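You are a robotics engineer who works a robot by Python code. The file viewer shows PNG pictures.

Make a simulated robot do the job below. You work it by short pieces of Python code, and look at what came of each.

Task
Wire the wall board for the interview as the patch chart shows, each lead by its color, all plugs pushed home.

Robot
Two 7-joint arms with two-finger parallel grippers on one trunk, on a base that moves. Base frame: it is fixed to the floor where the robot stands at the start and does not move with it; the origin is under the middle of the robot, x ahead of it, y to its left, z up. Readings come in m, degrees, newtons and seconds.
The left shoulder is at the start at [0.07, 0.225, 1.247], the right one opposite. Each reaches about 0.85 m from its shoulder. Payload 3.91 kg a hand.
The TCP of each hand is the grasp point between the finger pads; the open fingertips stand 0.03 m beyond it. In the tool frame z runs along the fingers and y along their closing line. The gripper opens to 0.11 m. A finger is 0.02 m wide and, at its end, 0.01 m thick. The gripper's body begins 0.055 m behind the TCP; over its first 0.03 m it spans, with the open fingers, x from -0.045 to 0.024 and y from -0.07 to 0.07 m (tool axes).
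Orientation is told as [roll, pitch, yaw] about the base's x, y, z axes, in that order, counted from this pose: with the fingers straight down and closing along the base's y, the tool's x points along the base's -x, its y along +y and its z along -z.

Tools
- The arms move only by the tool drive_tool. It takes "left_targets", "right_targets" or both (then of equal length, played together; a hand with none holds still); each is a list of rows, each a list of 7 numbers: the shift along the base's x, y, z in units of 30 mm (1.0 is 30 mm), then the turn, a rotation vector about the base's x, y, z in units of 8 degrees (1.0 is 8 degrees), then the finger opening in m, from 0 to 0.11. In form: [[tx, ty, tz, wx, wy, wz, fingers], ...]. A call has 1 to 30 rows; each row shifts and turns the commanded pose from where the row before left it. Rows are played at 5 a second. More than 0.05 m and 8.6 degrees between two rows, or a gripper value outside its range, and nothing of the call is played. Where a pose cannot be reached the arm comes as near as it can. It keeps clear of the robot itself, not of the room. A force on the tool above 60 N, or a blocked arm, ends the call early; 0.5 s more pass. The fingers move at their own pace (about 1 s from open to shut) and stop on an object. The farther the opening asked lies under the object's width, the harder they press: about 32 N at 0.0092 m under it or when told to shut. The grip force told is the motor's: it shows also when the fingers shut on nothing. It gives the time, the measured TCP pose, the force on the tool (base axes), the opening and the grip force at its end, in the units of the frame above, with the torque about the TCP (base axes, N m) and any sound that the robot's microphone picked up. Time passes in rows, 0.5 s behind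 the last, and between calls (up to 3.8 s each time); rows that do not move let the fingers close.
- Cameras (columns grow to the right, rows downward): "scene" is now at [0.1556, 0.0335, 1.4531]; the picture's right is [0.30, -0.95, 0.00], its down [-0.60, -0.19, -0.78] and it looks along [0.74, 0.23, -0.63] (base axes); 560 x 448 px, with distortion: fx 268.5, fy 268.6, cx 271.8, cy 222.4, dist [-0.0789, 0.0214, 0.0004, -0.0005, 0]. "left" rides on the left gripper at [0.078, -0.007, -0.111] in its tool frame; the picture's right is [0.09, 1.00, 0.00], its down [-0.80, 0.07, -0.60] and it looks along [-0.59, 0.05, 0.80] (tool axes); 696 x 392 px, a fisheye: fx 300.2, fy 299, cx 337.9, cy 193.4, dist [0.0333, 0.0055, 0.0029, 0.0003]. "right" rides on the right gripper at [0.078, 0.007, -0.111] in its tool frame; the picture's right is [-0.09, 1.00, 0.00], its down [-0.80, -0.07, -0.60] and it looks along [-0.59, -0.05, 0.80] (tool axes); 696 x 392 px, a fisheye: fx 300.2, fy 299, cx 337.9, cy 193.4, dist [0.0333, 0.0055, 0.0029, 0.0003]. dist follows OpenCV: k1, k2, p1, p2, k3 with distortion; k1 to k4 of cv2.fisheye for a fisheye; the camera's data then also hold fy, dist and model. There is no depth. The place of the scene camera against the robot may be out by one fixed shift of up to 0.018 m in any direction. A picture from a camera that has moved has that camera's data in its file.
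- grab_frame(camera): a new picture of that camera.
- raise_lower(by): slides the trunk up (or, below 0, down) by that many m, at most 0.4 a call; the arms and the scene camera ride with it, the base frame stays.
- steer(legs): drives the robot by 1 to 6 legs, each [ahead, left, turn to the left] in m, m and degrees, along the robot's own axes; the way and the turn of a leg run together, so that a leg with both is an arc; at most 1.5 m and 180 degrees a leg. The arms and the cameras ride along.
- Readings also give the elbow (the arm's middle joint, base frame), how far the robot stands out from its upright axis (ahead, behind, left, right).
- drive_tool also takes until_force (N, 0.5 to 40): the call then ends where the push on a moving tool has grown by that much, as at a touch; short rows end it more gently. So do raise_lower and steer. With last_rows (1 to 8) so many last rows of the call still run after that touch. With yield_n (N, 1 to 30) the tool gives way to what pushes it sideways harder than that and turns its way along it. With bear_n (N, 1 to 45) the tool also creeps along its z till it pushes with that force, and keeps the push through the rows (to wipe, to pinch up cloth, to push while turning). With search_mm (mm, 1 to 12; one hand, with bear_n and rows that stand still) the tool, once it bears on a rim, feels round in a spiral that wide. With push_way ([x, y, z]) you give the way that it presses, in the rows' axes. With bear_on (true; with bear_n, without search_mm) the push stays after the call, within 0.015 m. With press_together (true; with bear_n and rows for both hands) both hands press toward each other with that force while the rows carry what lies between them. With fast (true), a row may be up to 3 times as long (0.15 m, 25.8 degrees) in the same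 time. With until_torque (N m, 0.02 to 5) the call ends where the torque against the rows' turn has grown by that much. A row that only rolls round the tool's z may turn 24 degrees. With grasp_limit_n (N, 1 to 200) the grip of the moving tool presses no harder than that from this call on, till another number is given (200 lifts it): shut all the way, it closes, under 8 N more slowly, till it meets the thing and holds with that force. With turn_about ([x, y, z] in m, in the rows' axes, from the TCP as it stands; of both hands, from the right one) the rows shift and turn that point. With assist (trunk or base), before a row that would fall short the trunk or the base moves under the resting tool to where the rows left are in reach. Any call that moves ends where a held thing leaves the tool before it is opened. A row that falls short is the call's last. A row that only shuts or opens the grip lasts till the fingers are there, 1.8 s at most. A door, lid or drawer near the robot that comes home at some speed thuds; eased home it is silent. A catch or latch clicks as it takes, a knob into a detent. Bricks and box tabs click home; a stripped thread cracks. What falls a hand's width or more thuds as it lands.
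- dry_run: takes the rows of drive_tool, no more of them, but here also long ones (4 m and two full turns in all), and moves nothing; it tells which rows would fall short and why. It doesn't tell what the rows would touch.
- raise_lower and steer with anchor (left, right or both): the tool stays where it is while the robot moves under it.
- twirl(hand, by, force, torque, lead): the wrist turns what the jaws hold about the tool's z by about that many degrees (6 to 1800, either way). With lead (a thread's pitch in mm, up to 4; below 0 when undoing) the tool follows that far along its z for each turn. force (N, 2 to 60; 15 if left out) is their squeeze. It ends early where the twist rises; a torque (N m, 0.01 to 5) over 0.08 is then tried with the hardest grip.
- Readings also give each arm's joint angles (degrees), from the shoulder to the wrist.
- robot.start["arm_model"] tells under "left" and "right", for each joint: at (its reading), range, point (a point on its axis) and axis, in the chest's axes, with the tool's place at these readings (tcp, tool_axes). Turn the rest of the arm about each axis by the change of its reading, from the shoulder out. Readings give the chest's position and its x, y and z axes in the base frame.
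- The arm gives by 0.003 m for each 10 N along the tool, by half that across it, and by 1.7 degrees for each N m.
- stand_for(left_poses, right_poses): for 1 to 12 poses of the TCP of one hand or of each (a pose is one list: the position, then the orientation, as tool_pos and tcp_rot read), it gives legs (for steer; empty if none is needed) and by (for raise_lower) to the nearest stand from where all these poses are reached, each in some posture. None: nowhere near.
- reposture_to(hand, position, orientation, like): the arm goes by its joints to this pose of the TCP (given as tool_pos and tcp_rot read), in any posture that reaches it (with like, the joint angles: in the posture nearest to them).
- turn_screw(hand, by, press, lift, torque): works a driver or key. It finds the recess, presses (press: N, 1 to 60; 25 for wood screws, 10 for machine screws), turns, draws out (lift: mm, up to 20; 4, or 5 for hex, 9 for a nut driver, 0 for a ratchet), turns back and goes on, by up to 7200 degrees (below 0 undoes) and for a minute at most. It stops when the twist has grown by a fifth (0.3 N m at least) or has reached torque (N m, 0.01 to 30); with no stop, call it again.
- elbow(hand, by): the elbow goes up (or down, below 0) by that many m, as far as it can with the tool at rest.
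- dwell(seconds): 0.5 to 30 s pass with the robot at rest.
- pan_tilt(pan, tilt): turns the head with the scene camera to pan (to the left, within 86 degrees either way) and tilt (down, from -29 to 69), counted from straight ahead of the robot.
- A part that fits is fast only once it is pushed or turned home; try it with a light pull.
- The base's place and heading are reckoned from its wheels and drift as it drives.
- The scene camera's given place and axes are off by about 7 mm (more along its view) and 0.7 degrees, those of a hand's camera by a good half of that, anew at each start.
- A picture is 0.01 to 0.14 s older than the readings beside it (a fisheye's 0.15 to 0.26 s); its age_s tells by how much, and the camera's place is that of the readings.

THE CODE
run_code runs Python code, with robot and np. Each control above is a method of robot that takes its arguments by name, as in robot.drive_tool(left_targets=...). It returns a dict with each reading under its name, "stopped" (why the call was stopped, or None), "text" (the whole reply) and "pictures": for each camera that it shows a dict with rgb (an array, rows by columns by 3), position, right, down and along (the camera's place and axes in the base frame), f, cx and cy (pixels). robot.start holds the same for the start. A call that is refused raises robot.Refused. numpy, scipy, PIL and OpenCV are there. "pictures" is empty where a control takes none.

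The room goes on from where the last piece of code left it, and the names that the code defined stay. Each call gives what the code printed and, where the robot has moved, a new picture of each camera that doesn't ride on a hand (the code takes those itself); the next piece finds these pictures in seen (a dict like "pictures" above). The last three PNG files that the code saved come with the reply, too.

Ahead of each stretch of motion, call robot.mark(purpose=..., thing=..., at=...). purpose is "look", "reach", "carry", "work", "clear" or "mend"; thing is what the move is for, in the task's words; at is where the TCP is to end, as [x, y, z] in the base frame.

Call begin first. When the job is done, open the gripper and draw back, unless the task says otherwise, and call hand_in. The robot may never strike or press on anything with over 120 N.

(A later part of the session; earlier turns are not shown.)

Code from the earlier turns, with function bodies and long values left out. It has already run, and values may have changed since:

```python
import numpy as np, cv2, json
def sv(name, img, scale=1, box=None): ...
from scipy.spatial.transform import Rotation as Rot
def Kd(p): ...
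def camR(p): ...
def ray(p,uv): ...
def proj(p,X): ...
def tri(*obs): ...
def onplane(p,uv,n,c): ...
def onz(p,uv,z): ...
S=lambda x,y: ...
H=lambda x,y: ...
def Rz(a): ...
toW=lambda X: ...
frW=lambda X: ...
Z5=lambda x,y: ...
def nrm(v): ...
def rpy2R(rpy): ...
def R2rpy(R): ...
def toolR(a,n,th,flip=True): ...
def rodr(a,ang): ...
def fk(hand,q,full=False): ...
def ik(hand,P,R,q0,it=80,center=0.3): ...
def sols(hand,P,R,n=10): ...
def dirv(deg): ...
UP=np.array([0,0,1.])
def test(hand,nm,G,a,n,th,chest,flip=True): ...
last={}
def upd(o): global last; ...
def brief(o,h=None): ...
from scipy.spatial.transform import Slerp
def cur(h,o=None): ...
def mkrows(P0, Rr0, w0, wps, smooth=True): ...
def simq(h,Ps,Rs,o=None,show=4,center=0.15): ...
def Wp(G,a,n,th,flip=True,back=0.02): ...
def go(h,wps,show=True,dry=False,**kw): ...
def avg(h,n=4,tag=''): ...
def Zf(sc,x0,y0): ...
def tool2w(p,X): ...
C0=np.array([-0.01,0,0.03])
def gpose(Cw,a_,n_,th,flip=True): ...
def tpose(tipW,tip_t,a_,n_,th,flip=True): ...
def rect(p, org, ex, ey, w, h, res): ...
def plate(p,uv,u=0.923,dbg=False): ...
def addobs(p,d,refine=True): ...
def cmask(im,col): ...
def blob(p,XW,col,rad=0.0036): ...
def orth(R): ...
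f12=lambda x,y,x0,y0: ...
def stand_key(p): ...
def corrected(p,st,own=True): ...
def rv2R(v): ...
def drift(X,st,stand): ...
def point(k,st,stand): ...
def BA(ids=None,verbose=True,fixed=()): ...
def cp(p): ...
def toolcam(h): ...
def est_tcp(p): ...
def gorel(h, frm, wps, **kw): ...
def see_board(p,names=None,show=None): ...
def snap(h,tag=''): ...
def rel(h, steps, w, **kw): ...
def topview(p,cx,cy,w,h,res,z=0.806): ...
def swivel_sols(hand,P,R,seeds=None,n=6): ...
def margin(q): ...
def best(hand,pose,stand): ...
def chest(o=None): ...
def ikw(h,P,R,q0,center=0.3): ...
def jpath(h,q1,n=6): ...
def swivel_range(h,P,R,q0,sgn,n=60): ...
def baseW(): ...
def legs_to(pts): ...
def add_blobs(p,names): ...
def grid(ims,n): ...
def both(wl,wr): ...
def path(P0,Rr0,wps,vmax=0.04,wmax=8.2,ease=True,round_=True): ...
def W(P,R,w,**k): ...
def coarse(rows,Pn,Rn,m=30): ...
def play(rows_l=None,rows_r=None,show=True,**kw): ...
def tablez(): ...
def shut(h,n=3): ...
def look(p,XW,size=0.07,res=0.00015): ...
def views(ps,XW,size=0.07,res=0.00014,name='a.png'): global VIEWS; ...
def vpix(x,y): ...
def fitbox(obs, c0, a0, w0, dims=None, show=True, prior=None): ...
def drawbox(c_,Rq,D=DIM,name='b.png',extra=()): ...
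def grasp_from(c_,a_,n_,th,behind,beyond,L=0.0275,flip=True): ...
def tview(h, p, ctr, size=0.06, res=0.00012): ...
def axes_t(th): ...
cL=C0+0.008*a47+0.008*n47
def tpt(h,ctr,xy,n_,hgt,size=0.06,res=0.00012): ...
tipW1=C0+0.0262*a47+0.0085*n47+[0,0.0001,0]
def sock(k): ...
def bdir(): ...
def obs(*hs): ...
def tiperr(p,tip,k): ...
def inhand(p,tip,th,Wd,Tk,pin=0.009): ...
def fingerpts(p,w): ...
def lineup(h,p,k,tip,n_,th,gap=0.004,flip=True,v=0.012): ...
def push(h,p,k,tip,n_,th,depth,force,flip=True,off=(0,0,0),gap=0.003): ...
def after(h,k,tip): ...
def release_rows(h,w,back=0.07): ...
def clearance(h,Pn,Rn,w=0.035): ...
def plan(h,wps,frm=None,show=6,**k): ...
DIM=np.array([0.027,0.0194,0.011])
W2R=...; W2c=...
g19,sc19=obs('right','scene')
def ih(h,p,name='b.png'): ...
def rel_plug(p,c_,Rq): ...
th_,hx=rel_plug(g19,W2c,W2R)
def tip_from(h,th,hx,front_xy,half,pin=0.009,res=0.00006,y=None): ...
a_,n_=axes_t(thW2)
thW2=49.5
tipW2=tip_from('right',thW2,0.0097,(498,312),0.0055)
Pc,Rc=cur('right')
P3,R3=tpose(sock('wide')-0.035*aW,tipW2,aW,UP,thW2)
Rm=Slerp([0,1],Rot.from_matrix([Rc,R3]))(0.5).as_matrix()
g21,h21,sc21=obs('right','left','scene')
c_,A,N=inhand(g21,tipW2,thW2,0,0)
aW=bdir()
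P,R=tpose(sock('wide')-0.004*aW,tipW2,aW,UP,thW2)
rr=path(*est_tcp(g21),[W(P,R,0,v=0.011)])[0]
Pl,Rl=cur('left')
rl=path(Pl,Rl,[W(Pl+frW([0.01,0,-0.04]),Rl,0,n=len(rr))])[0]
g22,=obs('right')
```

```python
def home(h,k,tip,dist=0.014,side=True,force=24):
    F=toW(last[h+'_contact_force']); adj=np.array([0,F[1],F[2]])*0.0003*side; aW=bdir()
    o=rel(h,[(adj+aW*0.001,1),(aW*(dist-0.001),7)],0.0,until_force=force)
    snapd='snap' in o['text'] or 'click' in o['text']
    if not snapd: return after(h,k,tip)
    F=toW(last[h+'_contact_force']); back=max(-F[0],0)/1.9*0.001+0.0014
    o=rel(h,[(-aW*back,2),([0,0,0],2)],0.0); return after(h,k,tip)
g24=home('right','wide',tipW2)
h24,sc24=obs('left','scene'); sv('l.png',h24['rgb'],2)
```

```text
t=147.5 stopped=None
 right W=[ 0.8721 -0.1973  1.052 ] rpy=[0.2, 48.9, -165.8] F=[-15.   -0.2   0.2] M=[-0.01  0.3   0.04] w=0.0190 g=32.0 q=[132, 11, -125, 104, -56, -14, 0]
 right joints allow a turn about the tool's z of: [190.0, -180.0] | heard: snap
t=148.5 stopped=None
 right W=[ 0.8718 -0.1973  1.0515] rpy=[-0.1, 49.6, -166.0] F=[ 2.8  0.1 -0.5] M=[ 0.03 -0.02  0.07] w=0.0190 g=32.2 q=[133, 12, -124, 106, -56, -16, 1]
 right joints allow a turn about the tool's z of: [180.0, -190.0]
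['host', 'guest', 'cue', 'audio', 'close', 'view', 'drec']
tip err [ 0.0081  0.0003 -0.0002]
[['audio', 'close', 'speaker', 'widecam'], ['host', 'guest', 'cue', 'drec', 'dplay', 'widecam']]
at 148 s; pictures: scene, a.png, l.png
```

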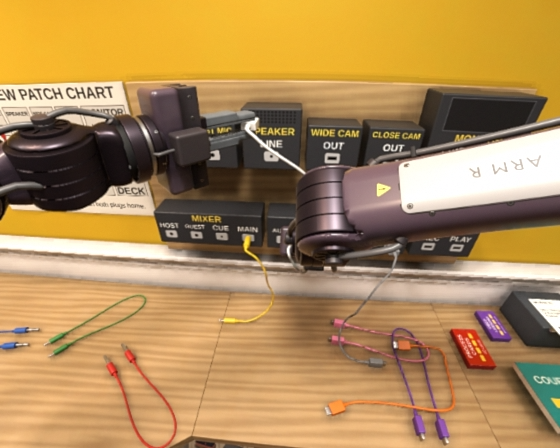

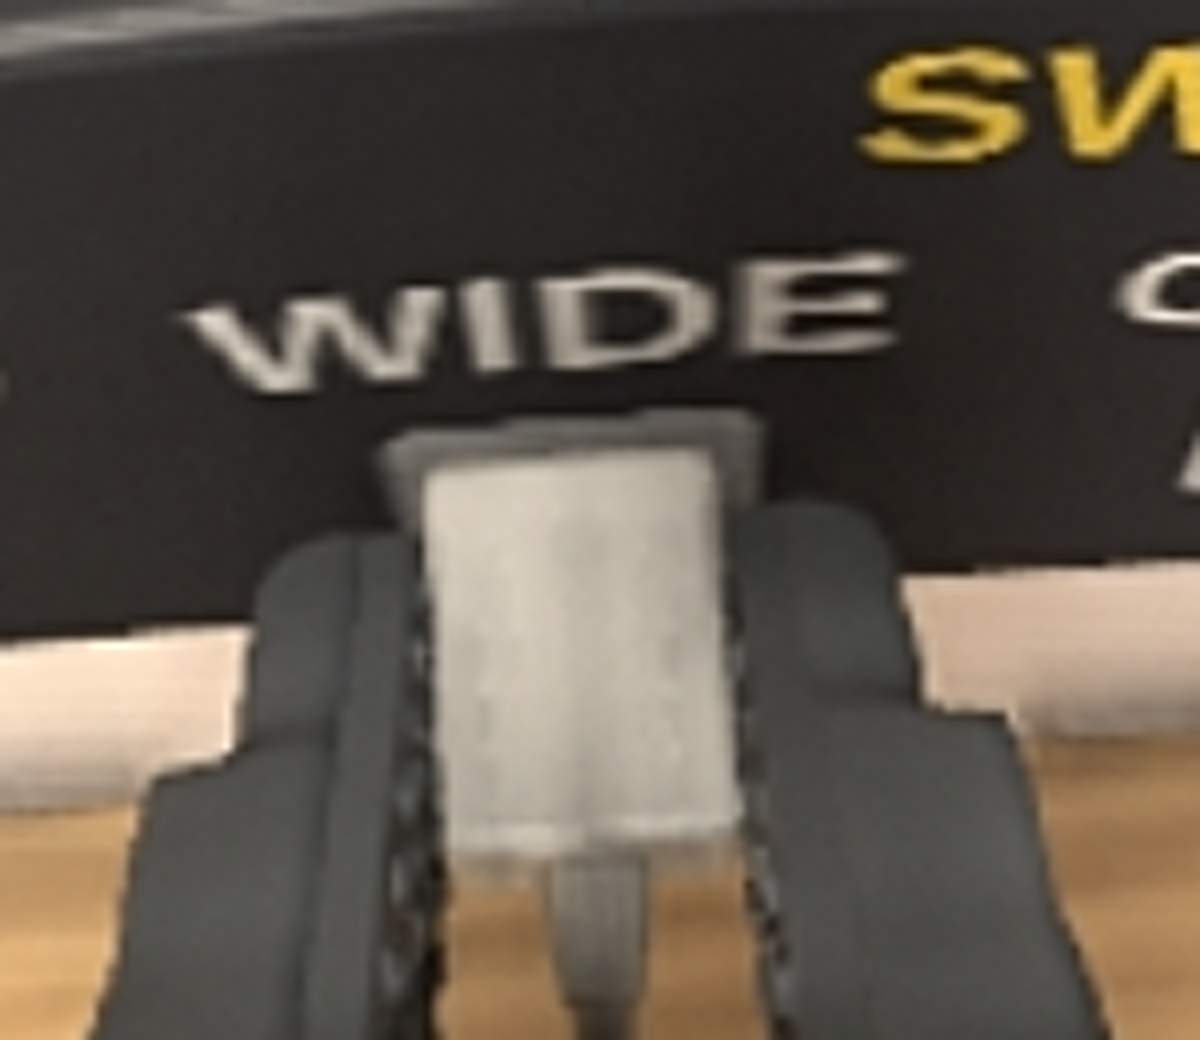

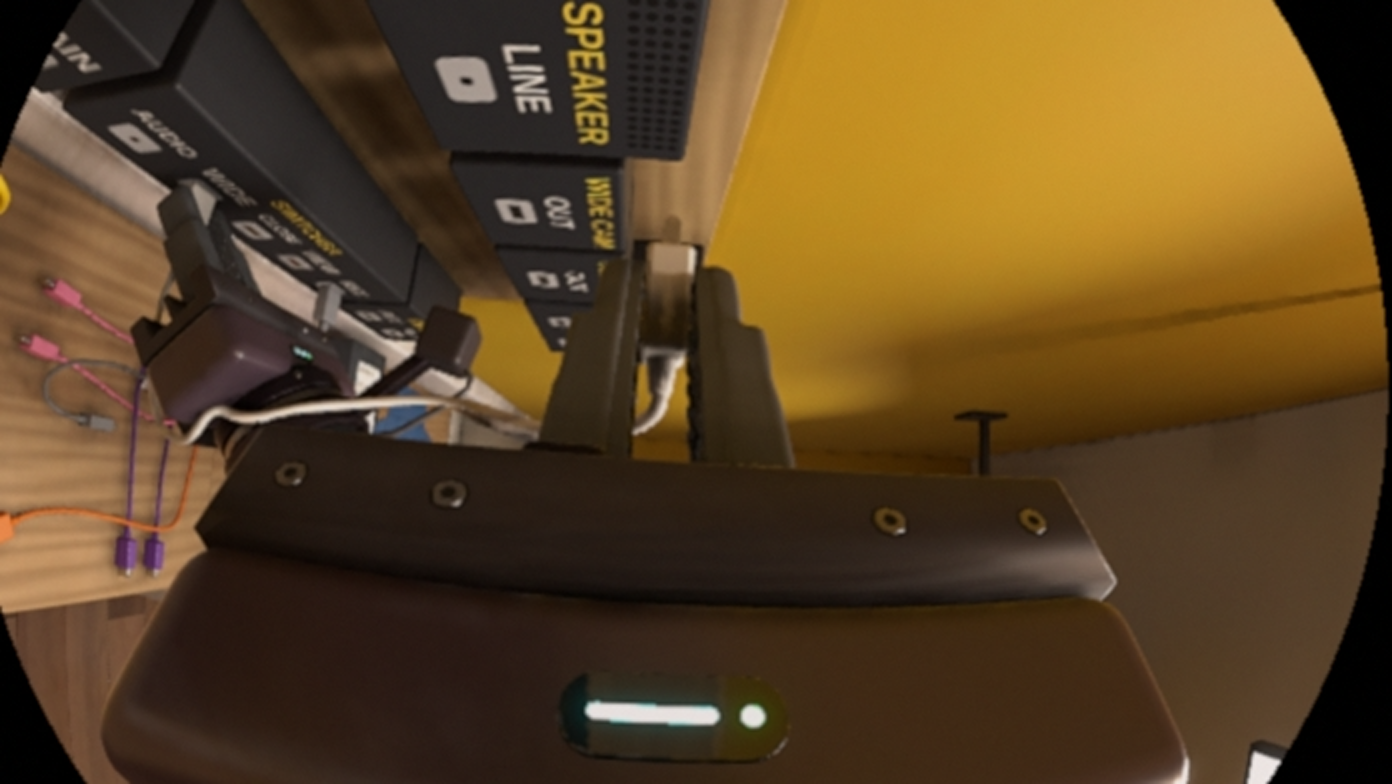

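```python
Pc,Rc=cur('right')
Pk,Rk=gpose([0.76,-0.55,1.02],dirv(45),UP,50)
rr=plan('right',[W(Pc,Rc,0.032,n=3),W(Pc+frW([-0.018,0,0.028]),Rc,0.032,v=0.015),W(Pc+frW([-0.04,-0.10,0.04]),Rc,0.032,v=0.02),W(Pk,Rk,0.032,v=0.035)])
robot.mark(purpose='clear',thing='white plug in SWITCHER WIDE',at=list(Pk))
o=play(None,rr)
sc25,=obs('scene'); sv('s.png',sc25['rgb'],3.5,(160,40,560,440))
```

```text
19 rows; every row is in reach
clear: body-board 0.045 (row 0), fingers-board 0.005, body-table 0.248, fingers-table 0.220
0 [ 126   16 -117  104  -63  -20   -4] 0.0 elb [ 0.6  -0.46  1.33]
6 [ 119   23 -102  107  -76  -24   -7] 0.0 elb [ 0.61 -0.49  1.3 ]
12 [115  57 -95 126 -70 -23 -31] 0.0 elb [ 0.52 -0.64  1.24]
18 [  80  102  -71  118  -49   23 -101] 0.0 elb [ 0.31 -0.69  1.18]
19 [  75  104  -67  111  -50   32 -111] 0.0 elb [ 0.31 -0.69  1.19]
t=153.9 stopped=None
 right W=[ 0.747  -0.5612  1.0488] rpy=[-0.1, 50.3, -121.9] F=[ 0.1  0.2 -0.7] M=[-0.01 -0.02  0.  ] w=0.0318 g=0.2 q=[133, 104, -113, 110, -67, 25, -117]
 right joints allow a turn about the tool's z of: [290.0, -50.0]
[['host', 'guest', 'cue', 'close', 'view', 'drec', 'dplay', 'widecam', 'closecam', 'live', 'mplay']]
at 154 s; pictures: scene, s.png
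```

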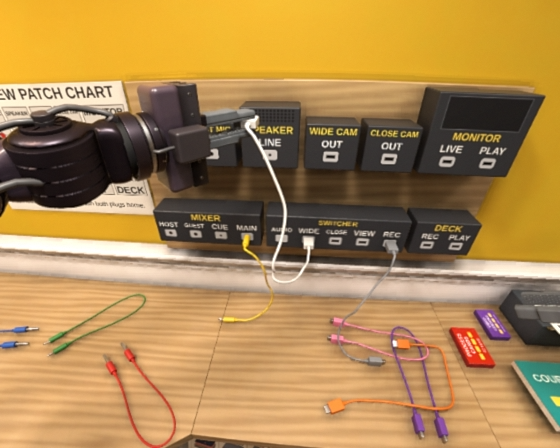

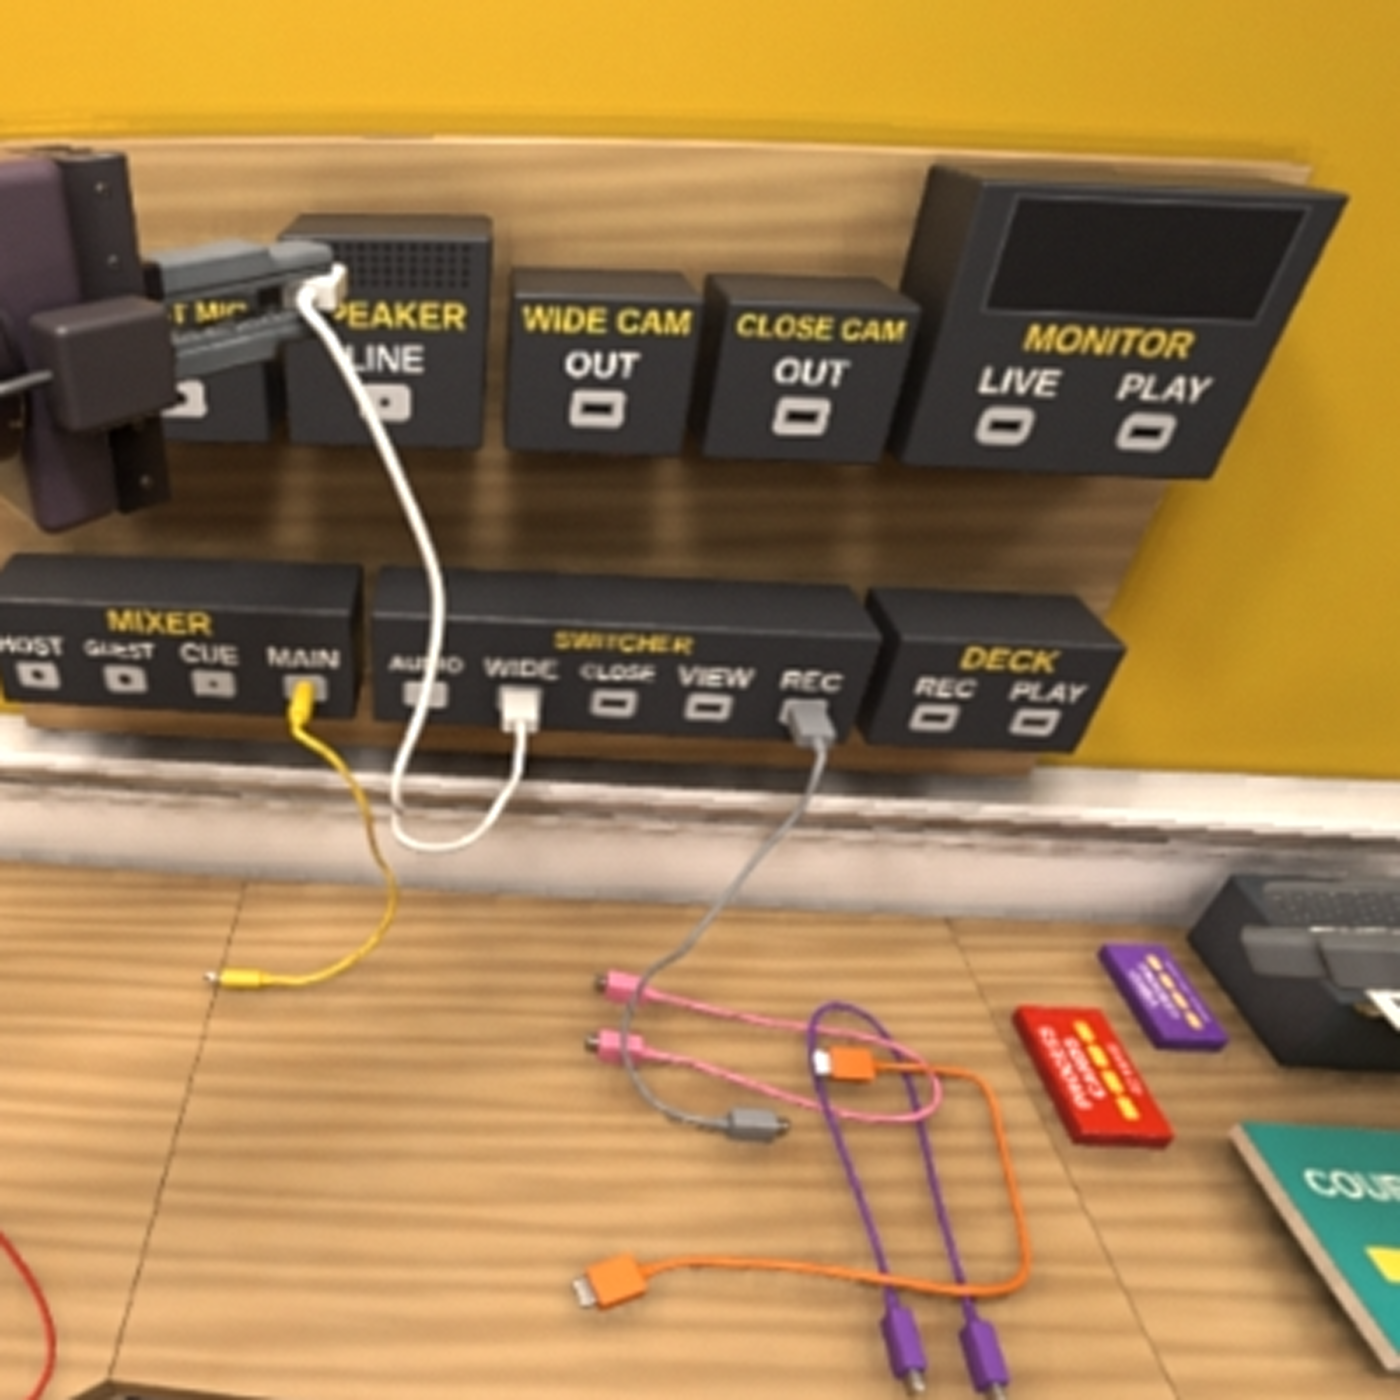

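```python
LEFTN=np.array([0,1.,0]); RIGHTN=-LEFTN
aW=bdir(); P,R=tpose(sock('widecam')-0.035*aW,tipW1,aW,LEFTN,47); P2,_=tpose(sock('widecam')-0.008*aW,tipW1,aW,LEFTN,47)
rl=plan('left',[W(P,R,0,v=0.025),W(P2,R,0,v=0.012)],frm=est_tcp(h24))
robot.mark(purpose='carry',thing='white lead to WIDE CAM OUT',at=list(P2))
o=play(rl)
h25,sc26=obs('left','scene'); print(tiperr(h25,tipW1,'widecam'))
sv('l.png',h25['rgb'],8,(270,70,420,200))
c_,A,N=inhand(h25,tipW1,47,0,0)
views([cp(sc26)],c_,size=0.07,res=0.0001); drawbox(c_,np.c_[A,N,np.cross(A,N)],DIM,extra=fingerpts(h25,0.011))
```

```text
9 rows; every row is in reach
clear: body-board 0.054 (row 9), fingers-board 0.021, body-table 0.345, fingers-table 0.377
0 [ 61  55 -24 126 -46 -14   9] 0.0 elb [0.52 0.29 1.1 ]
6 [ 61  38 -45 121 -29 -32  -7] 0.0 elb [0.57 0.23 1.06]
9 [ 62  35 -47 115 -26 -31 -12] 0.0 elb [0.58 0.21 1.06]
t=156.9 stopped=None
 left W=[ 0.8556 -0.2028  1.2159] rpy=[89.8, 0.1, -119.1] F=[-0.6 -0.5  0.8] M=[-0.04  0.02  0.  ] w=0.0110 g=31.6 q=[59, 32, -42, 116, -29, -32, -14]
 left joints allow a turn about the tool's z of: [210.0, -170.0]
[['close', 'view', 'widecam'], ['audio', 'close', 'view', 'drec', 'dplay', 'hostmic', 'guestmic', 'closecam', 'live', 'mplay']]
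[-0.0094 -0.0005  0.0002]
at 157 s; pictures: scene, l.png, a.png, b.png
```

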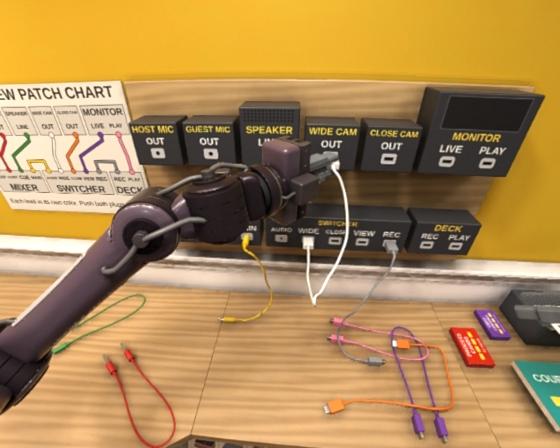

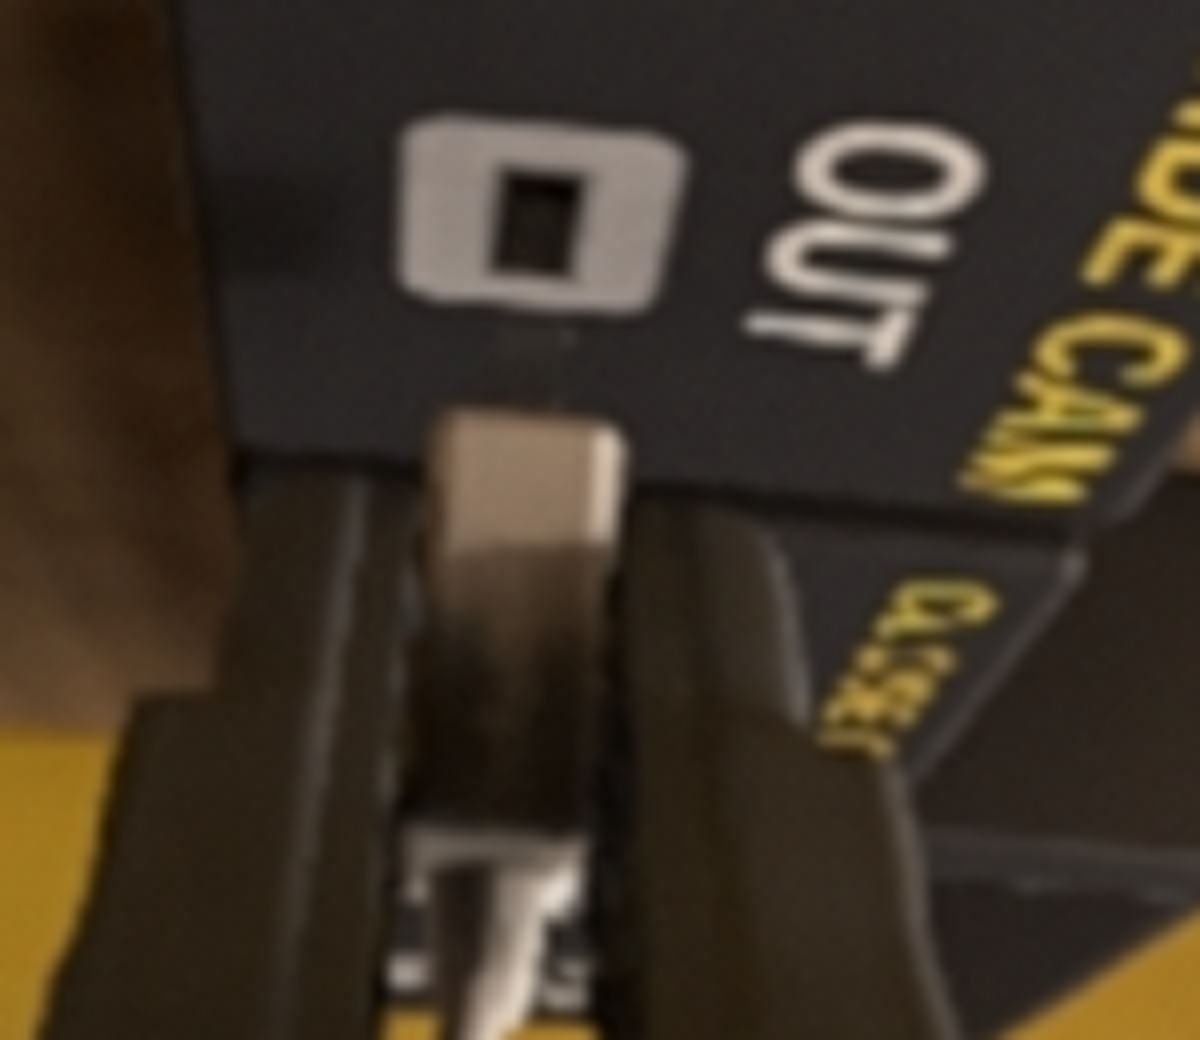

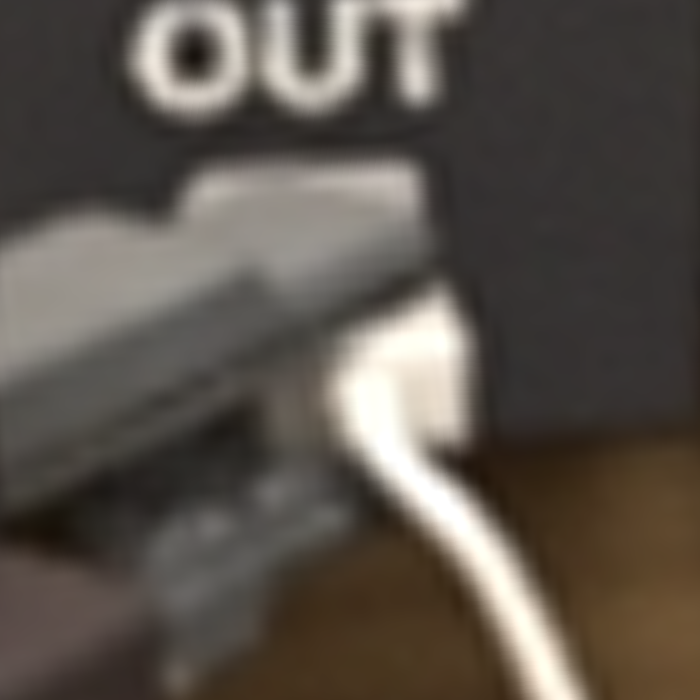

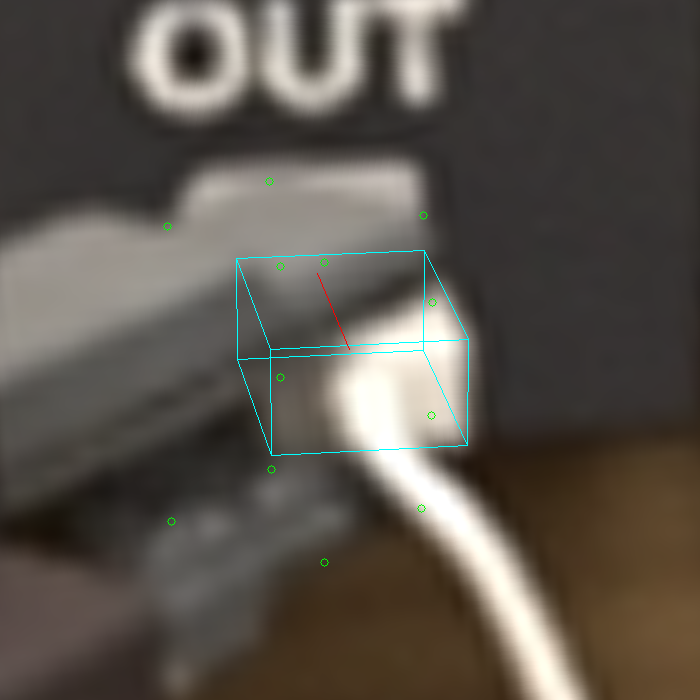

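```python
def insert(h,p,k,tip,n_,th,kind='flat',flip=True,off=(0,0,0)):
    pin,need,more=dict(flat=(0.009,0.0016,0.014),mini=(0.014,0.004,0.0135),big=(0.03,0.006,0.02))[kind]
    p2=push(h,p,k,tip,n_,th,pin+0.001,6,flip=flip,off=off); e=tiperr(p2,tip,k)
    if e[0]<need: print('NOT ENTERED'); return p2
    return home(h,k,tip,dist=(pin-e[0])+0.0075)
h26=insert('left',h25,'widecam',tipW1,LEFTN,47)
```

```text
t=158.9 stopped=stopped in row 7 (left hand): the force on the tool changed by as much as was asked; the commanded pose now lies on the row's line, as far along as the tool got
 left W=[ 0.8672 -0.2026  1.215 ] rpy=[90.0, 0.4, -119.1] F=[ 0.7  0.5 -0.9] M=[-0.03  0.03  0.04] w=0.0110 g=32.3 q=[59, 32, -43, 113, -28, -31, -16]
 left joints allow a turn about the tool's z of: [210.0, -170.0] | stopped in row 7 (left hand): the force on the tool changed by as much as was asked; the commanded pose now lies on the row's line, as far along as the tool got
['close', 'view']
tip err [0.0031 0.0004 0.0001]
t=160.8 stopped=None
 left W=[ 0.8744 -0.2024  1.2154] rpy=[90.0, 0.3, -119.8] F=[-13.8   3.8  -4.2] M=[ 0.04  0.12 -0.08] w=0.0110 g=31.8 q=[60, 31, -43, 111, -28, -29, -16]
 left joints allow a turn about the tool's z of: [210.0, -170.0] | heard: snap
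t=162.2 stopped=None
 left W=[ 0.8742 -0.2029  1.2152] rpy=[90.2, 0.2, -118.9] F=[3.4 1.2 0.4] M=[-0.02 -0.01  0.09] w=0.0110 g=31.7 q=[59, 32, -43, 112, -28, -31, -16]
 left joints allow a turn about the tool's z of: [210.0, -170.0]
['close']
tip err [0.0091 0.0003 0.0005]
at 162 s; pictures: scene, a.png
```

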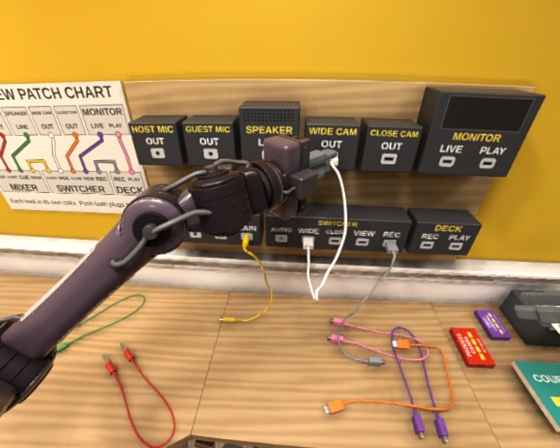

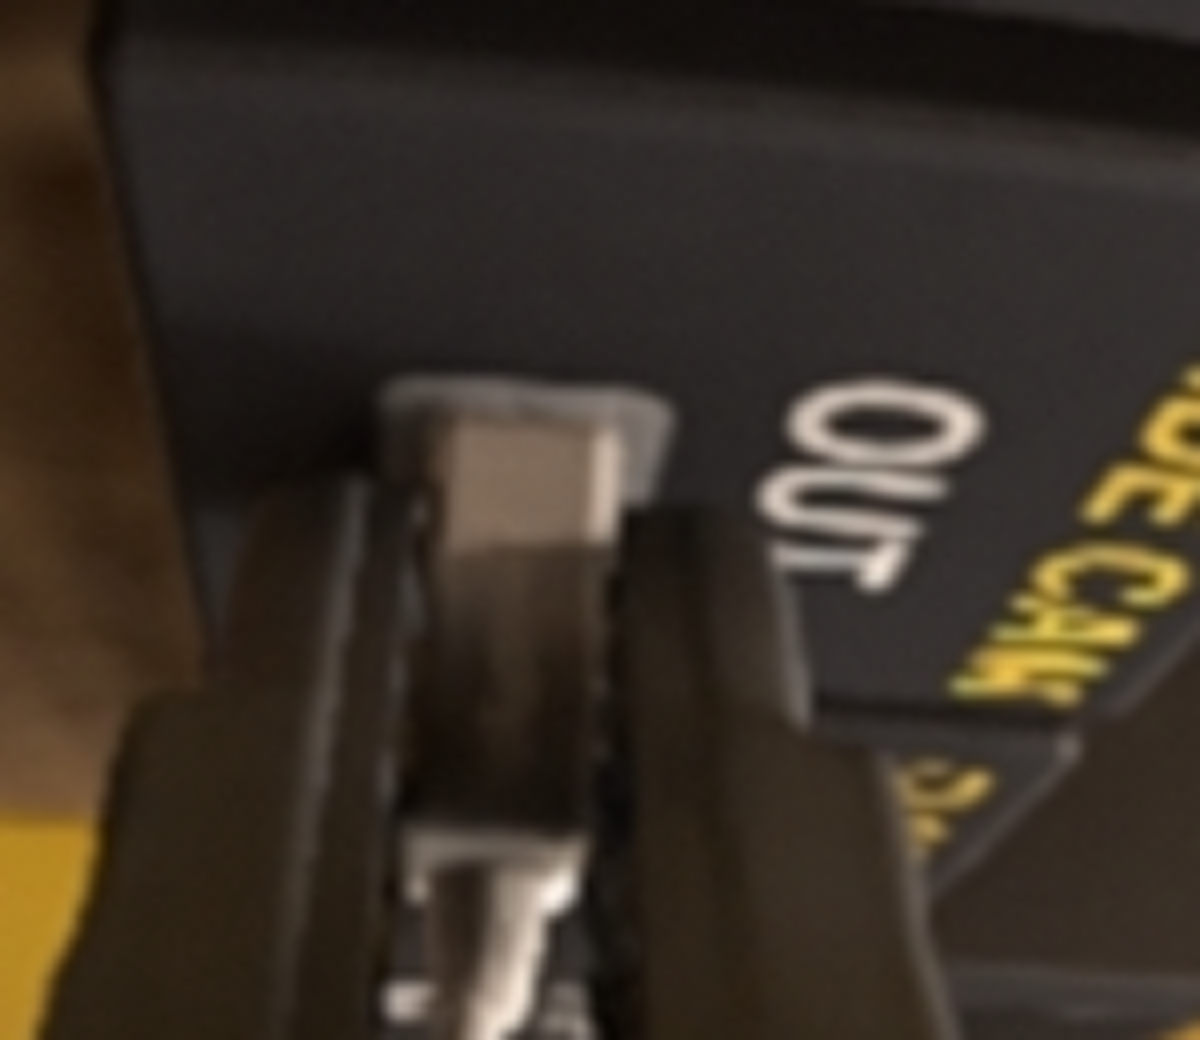

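```python
g27,sc27=obs('right','scene')
sv('r.png',g27['rgb'],2)
G2c=toW(onz(cp(sc27),Zf(3.5,160,40)(753,1125),tablez()+0.01)); print(G2c)
views([cp(g27),cp(sc27)],G2c,size=0.08,res=0.00013)
```

```text
[[], ['audio', 'view', 'drec', 'dplay', 'hostmic', 'guestmic', 'closecam', 'live', 'mplay']]
[ 0.778  -0.3565  0.8104]
at 162 s; pictures: r.png, a.png
```

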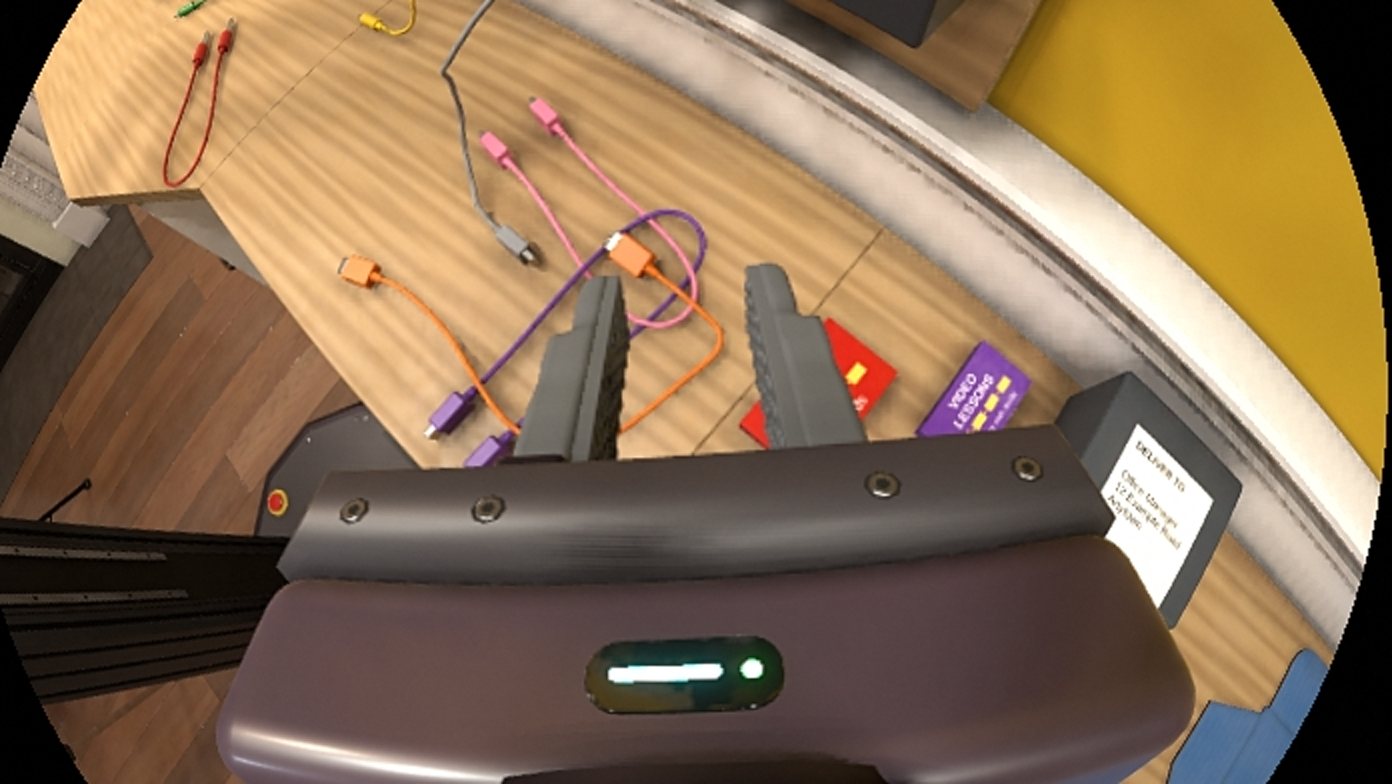

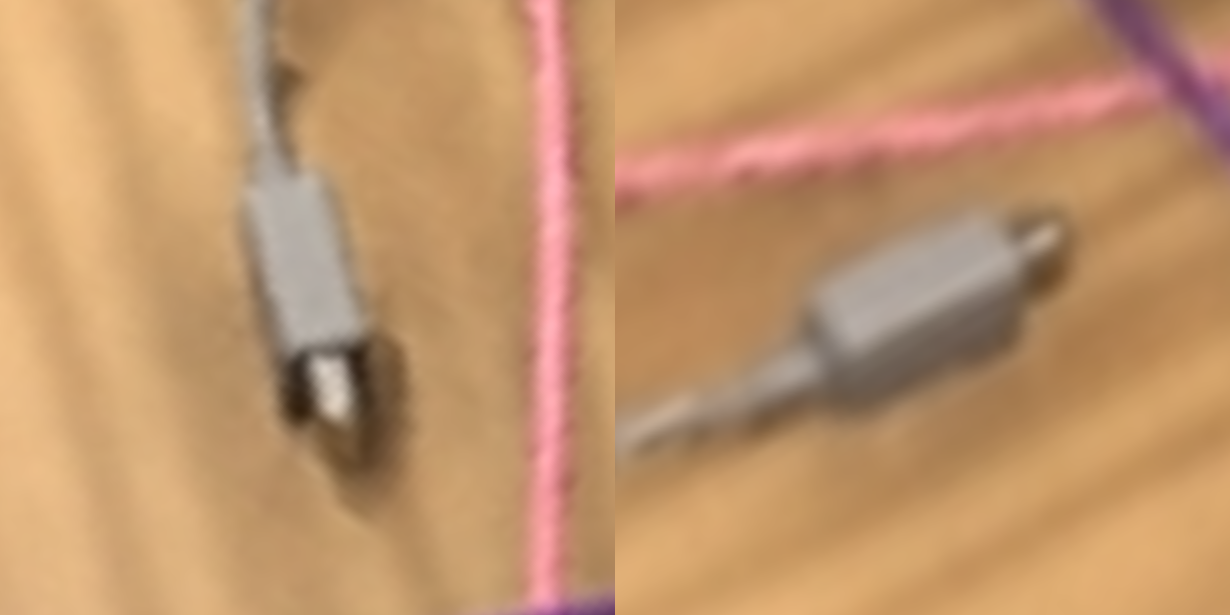

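```python
def vz(x,y,z): p,uv=vpix(x,y); return toW(onz(p,uv,z))
TZ=tablez()
f_=(vz(330,342,TZ+.0194)+vz(1000,236,TZ+.0194))/2; r_=(vz(283,180,TZ+.0194)+vz(828,318,TZ+.0194))/2; print(f_,r_,vz(330,342,TZ+.0194),vz(1000,236,TZ+.0194))
aG=nrm(f_-r_); print(np.degrees(np.arctan2(aG[1],aG[0])))
Cg=f_-0.0165*aG; Cg[2]=TZ+0.0025
Pg,Rg=gpose(Cg,aG,UP,50); Pp=Pg-0.03*Rg[:,2]+[0,0,0.025]
rl=plan('left',release_rows('left',0.026,0.08)+[W(Pp+frW([-0.09,0.02,0.06]),Rg,0.023,v=0.035),W(Pp,Rg,0.023,v=0.02)])
```

```text
[ 0.7776 -0.3679  0.8198] [ 0.7777 -0.3423  0.8198] [ 0.7783 -0.3682  0.8198] [ 0.777  -0.3675  0.8198]
-90.09846798631693
27 rows; every row is in reach
clear: body-board 0.038 (row 0), fingers-board 0.003, body-table 0.075, fingers-table 0.047
0 [ 60  32 -43 112 -28 -30 -16] 0.0 elb [0.59 0.2  1.05]
6 [ 56  42 -39 123 -30 -29  -8] 0.0 elb [0.55 0.25 1.05]
12 [ 49  49 -47 124 -25  -4 -49] 0.0 elb [0.52 0.27 1.04]
18 [ 61  40 -66 115 -40   4 -91] 0.0 elb [0.57 0.23 1.06]
24 [  73   26  -85   99  -43    3 -113] 0.0 elb [0.62 0.17 1.09]
27 [  74   20  -90   85  -39   10 -118] 0.0 elb [0.63 0.14 1.09]
at 162 s; pictures: scene
```

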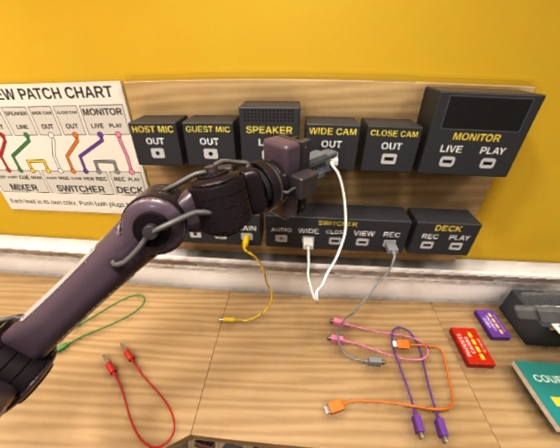

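```python
def clear_reach(h,rows,ncl,what1,what2,at2):
    Pc,Rc=cur(h); robot.mark(purpose='clear',thing=what1,at=list(map(float,Pc-0.07*Rc[:,2])))
    o=play(**{'rows_'+h[0]:rows[:ncl]},show=False)
    if o['stopped']: brief(o,h); return o
    robot.mark(purpose='reach',thing=what2,at=list(map(float,at2)))
    return play(**{'rows_'+h[0]:rows[ncl:]})
o=clear_reach('left',rl,7,'white plug in WIDE CAM OUT','gray lead, second plug',Pg)
h28,g28,sc28=obs('left','right','scene')
sv('l.png',h28['rgb'],6,(220,70,450,235)); sv('r.png',g28['rgb'],4,(60,0,400,200))
```

```text
t=170.2 stopped=None
 left W=[ 0.775  -0.3108  0.8745] rpy=[0.1, 49.4, 103.1] F=[-0.6 -0.6  0.5] M=[ 0.05 -0.02  0.03] w=0.0229 g=0.0 q=[68, 19, -80, 84, -47, 5, -124]
 left joints allow a turn about the tool's z of: [90.0, -320.0] | heard: pop, thud, thud
[[], [], ['host', 'guest', 'cue', 'audio', 'close', 'view', 'drec', 'dplay', 'hostmic', 'guestmic', 'speaker', 'widecam', 'closecam', 'live', 'mplay']]
at 170 s; pictures: scene, l.png, r.png
```

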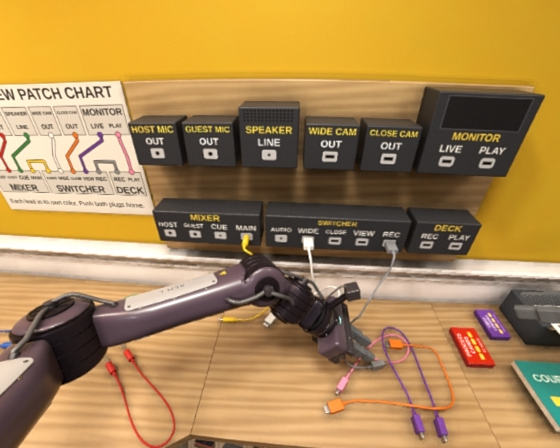

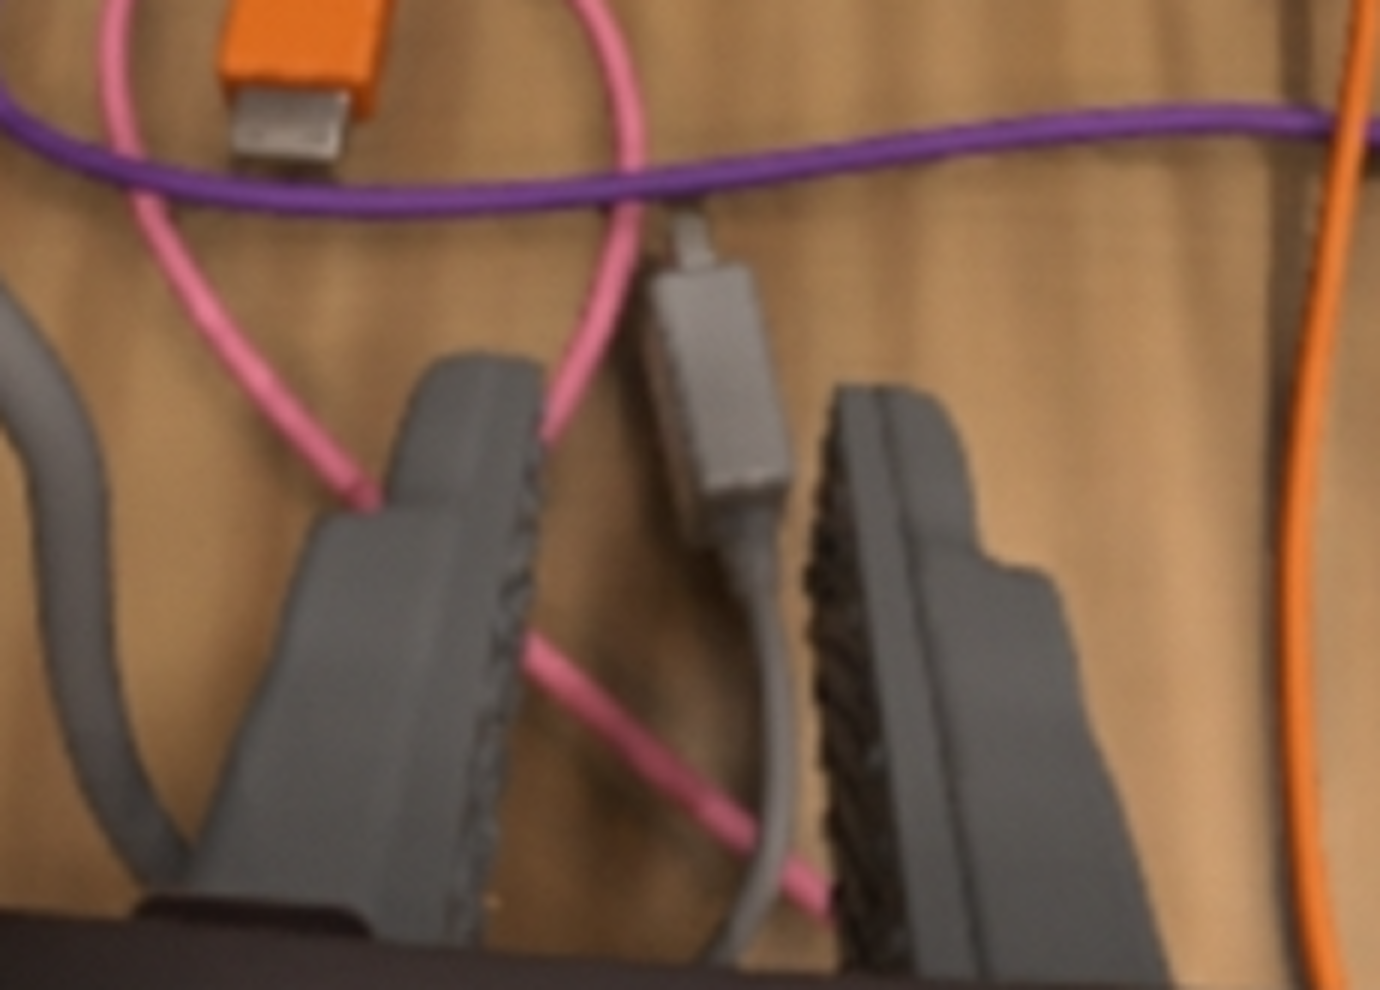

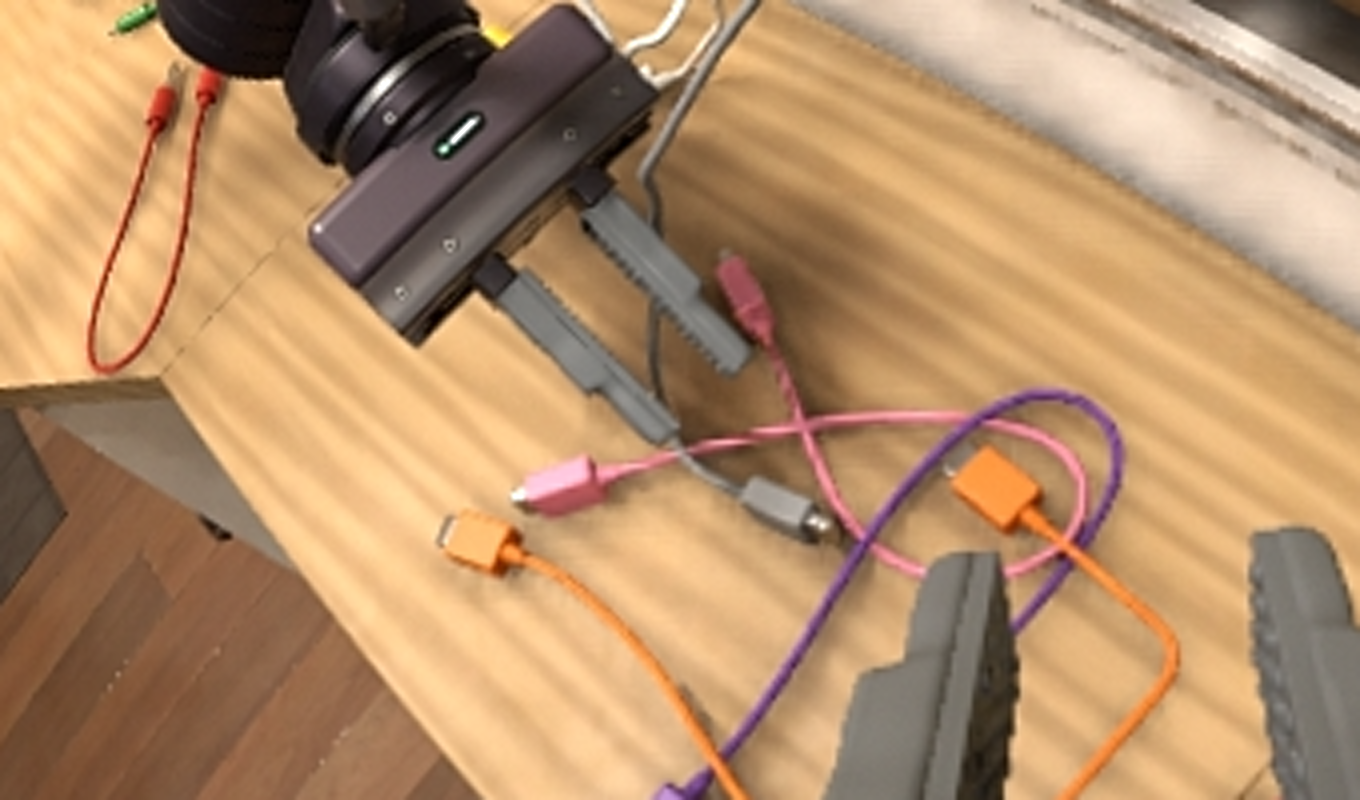

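```python
ps=robot.grab_frame(camera='scene')
print(ps.keys() if hasattr(ps,'keys') else type(ps))
```

```text
dict_keys(['stopped', 'text', 'taken', 'pictures'])
sv (name, img, scale=1, box=None)
Kd (p)
camR (p)
ray (p, uv)
proj (p, X)
tri (*obs)
onplane (p, uv, n, c)
onz (p, uv, z)
S (x, y)
H (x, y)
Rz (a)
toW (X)
frW (X)
Z5 (x, y)
fk (hand, q, full=False)
nrm (v)
rpy2R (rpy)
R2rpy (R)
toolR (a, n, th, flip=True)
rodr (a, ang)
ik (hand, P, R, q0, it=80, center=0.3)
sols (hand, P, R, n=10)
dirv (deg)
test (hand, nm, G, a, n, th, chest, flip=True)
upd (o)
brief (o, h=None)
cur (h, o=None)
mkrows (P0, Rr0, w0, wps, smooth=True)
simq (h, Ps, Rs, o=None, show=4, center=0.15)
Wp (G, a, n, th, flip=True, back=0.02)
snap (h, tag='')
go (h, wps, show=True, dry=False, **kw)
avg (h, n=4, tag='')
Zf (sc, x0, y0)
z8 (x, y)
tool2w (p, X)
gpose (Cw, a_, n_, th, flip=True)
z8b (x, y)
z55 (x, y)
tpose (tipW, tip_t, a_, n_, th, flip=True)
rect (p, org, ex, ey, w, h, res)
plate (p, uv, u=0.923, dbg=False)
addobs (p, d, refine=True)
cmask (im, col)
blob (p, XW, col, rad=0.0036)
orth (R)
f12 (x, y, x0, y0)
stand_key (p)
corrected (p, st, own=True)
rv2R (v)
drift (X, st, stand)
point (k, st, stand)
BA (ids=None, verbose=True, fixed=())
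cp (p)
toolcam (h)
est_tcp (p)
gorel (h, frm, wps, **kw)
see_board (p, names=None, show=None)
rel (h, steps, w, **kw)
zs (x, y)
zl (x, y)
topview (p, cx, cy, w, h, res, z=0.806)
zg (x, y)
swivel_sols (hand, P, R, seeds=None, n=6)
margin (q)
best (hand, pose, stand)
chest (o=None)
ikw (h, P, R, q0, center=0.3)
jpath (h, q1, n=6)
swivel_range (h, P, R, q0, sgn, n=60)
baseW ()
legs_to (pts)
add_blobs (p, names)
grid (ims, n)
both (wl, wr)
path (P0, Rr0, wps, vmax=0.04, wmax=8.2, ease=True, round_=True)
W (P, R, w, **k)
coarse (rows, Pn, Rn, m=30)
plan (h, wps, frm=None, show=6, **k)
play (rows_l=None, rows_r=None, show=True, **kw)
tablez ()
z6 (x, y)
shut (h, n=3)
z4r (x, y)
z4s (x, y)
look (p, XW, size=0.07, res=0.00015)
views (ps, XW, size=0.07, res=0.00014, name='a.png')
vpix (x, y)
fitbox (obs, c0, a0, w0, dims=None, show=True, prior=None)
drawbox (c_, Rq, D=array([0.0275, 0.021 , 0.012 ]), name='b.png', extra=())
grasp_from (c_, a_, n_, th, behind, beyond, L=0.0275, flip=True)
tview (h, p, ctr, size=0.06, res=0.00012)
axes_t (th)
tpt (h, ctr, xy, n_, hgt, size=0.06, res=0.00012)
sock (k)
bdir ()
obs (*hs)
tiperr (p, tip, k)
inhand (p, tip, th, Wd, Tk, pin=0.009)
fingerpts (p, w)
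lineup (h, p, k, tip, n_, th, gap=0.004, flip=True, v=0.012)
push (h, p, k, tip, n_, th, depth, force, flip=True, off=(0, 0, 0), gap=0.003)
after (h, k, tip)
release_rows (h, w, back=0.07)
clearance (h, Pn, Rn, w=0.035)
ih (h, p, name='b.png')
rel_plug (p, c_, Rq)
tip_from (h, th, hx, front_xy, half, pin=0.009, res=6e-05, y=None)
home (h, k, tip, dist=0.014, side=True, force=24)
vz (x, y, z)
clear_reach (h, rows, ncl, what1, what2, at2)
at 170 s; pictures: none, as the robot has not moved
```

```python
sc=snap('scene'); hl=snap('left'); hr=snap('right')
sv('a.png',sc['rgb'],3); sv('b.png',hl['rgb'],2); sv('c.png',hr['rgb'],2)
```

```text
at 170 s; pictures: a.png, b.png, c.png
```

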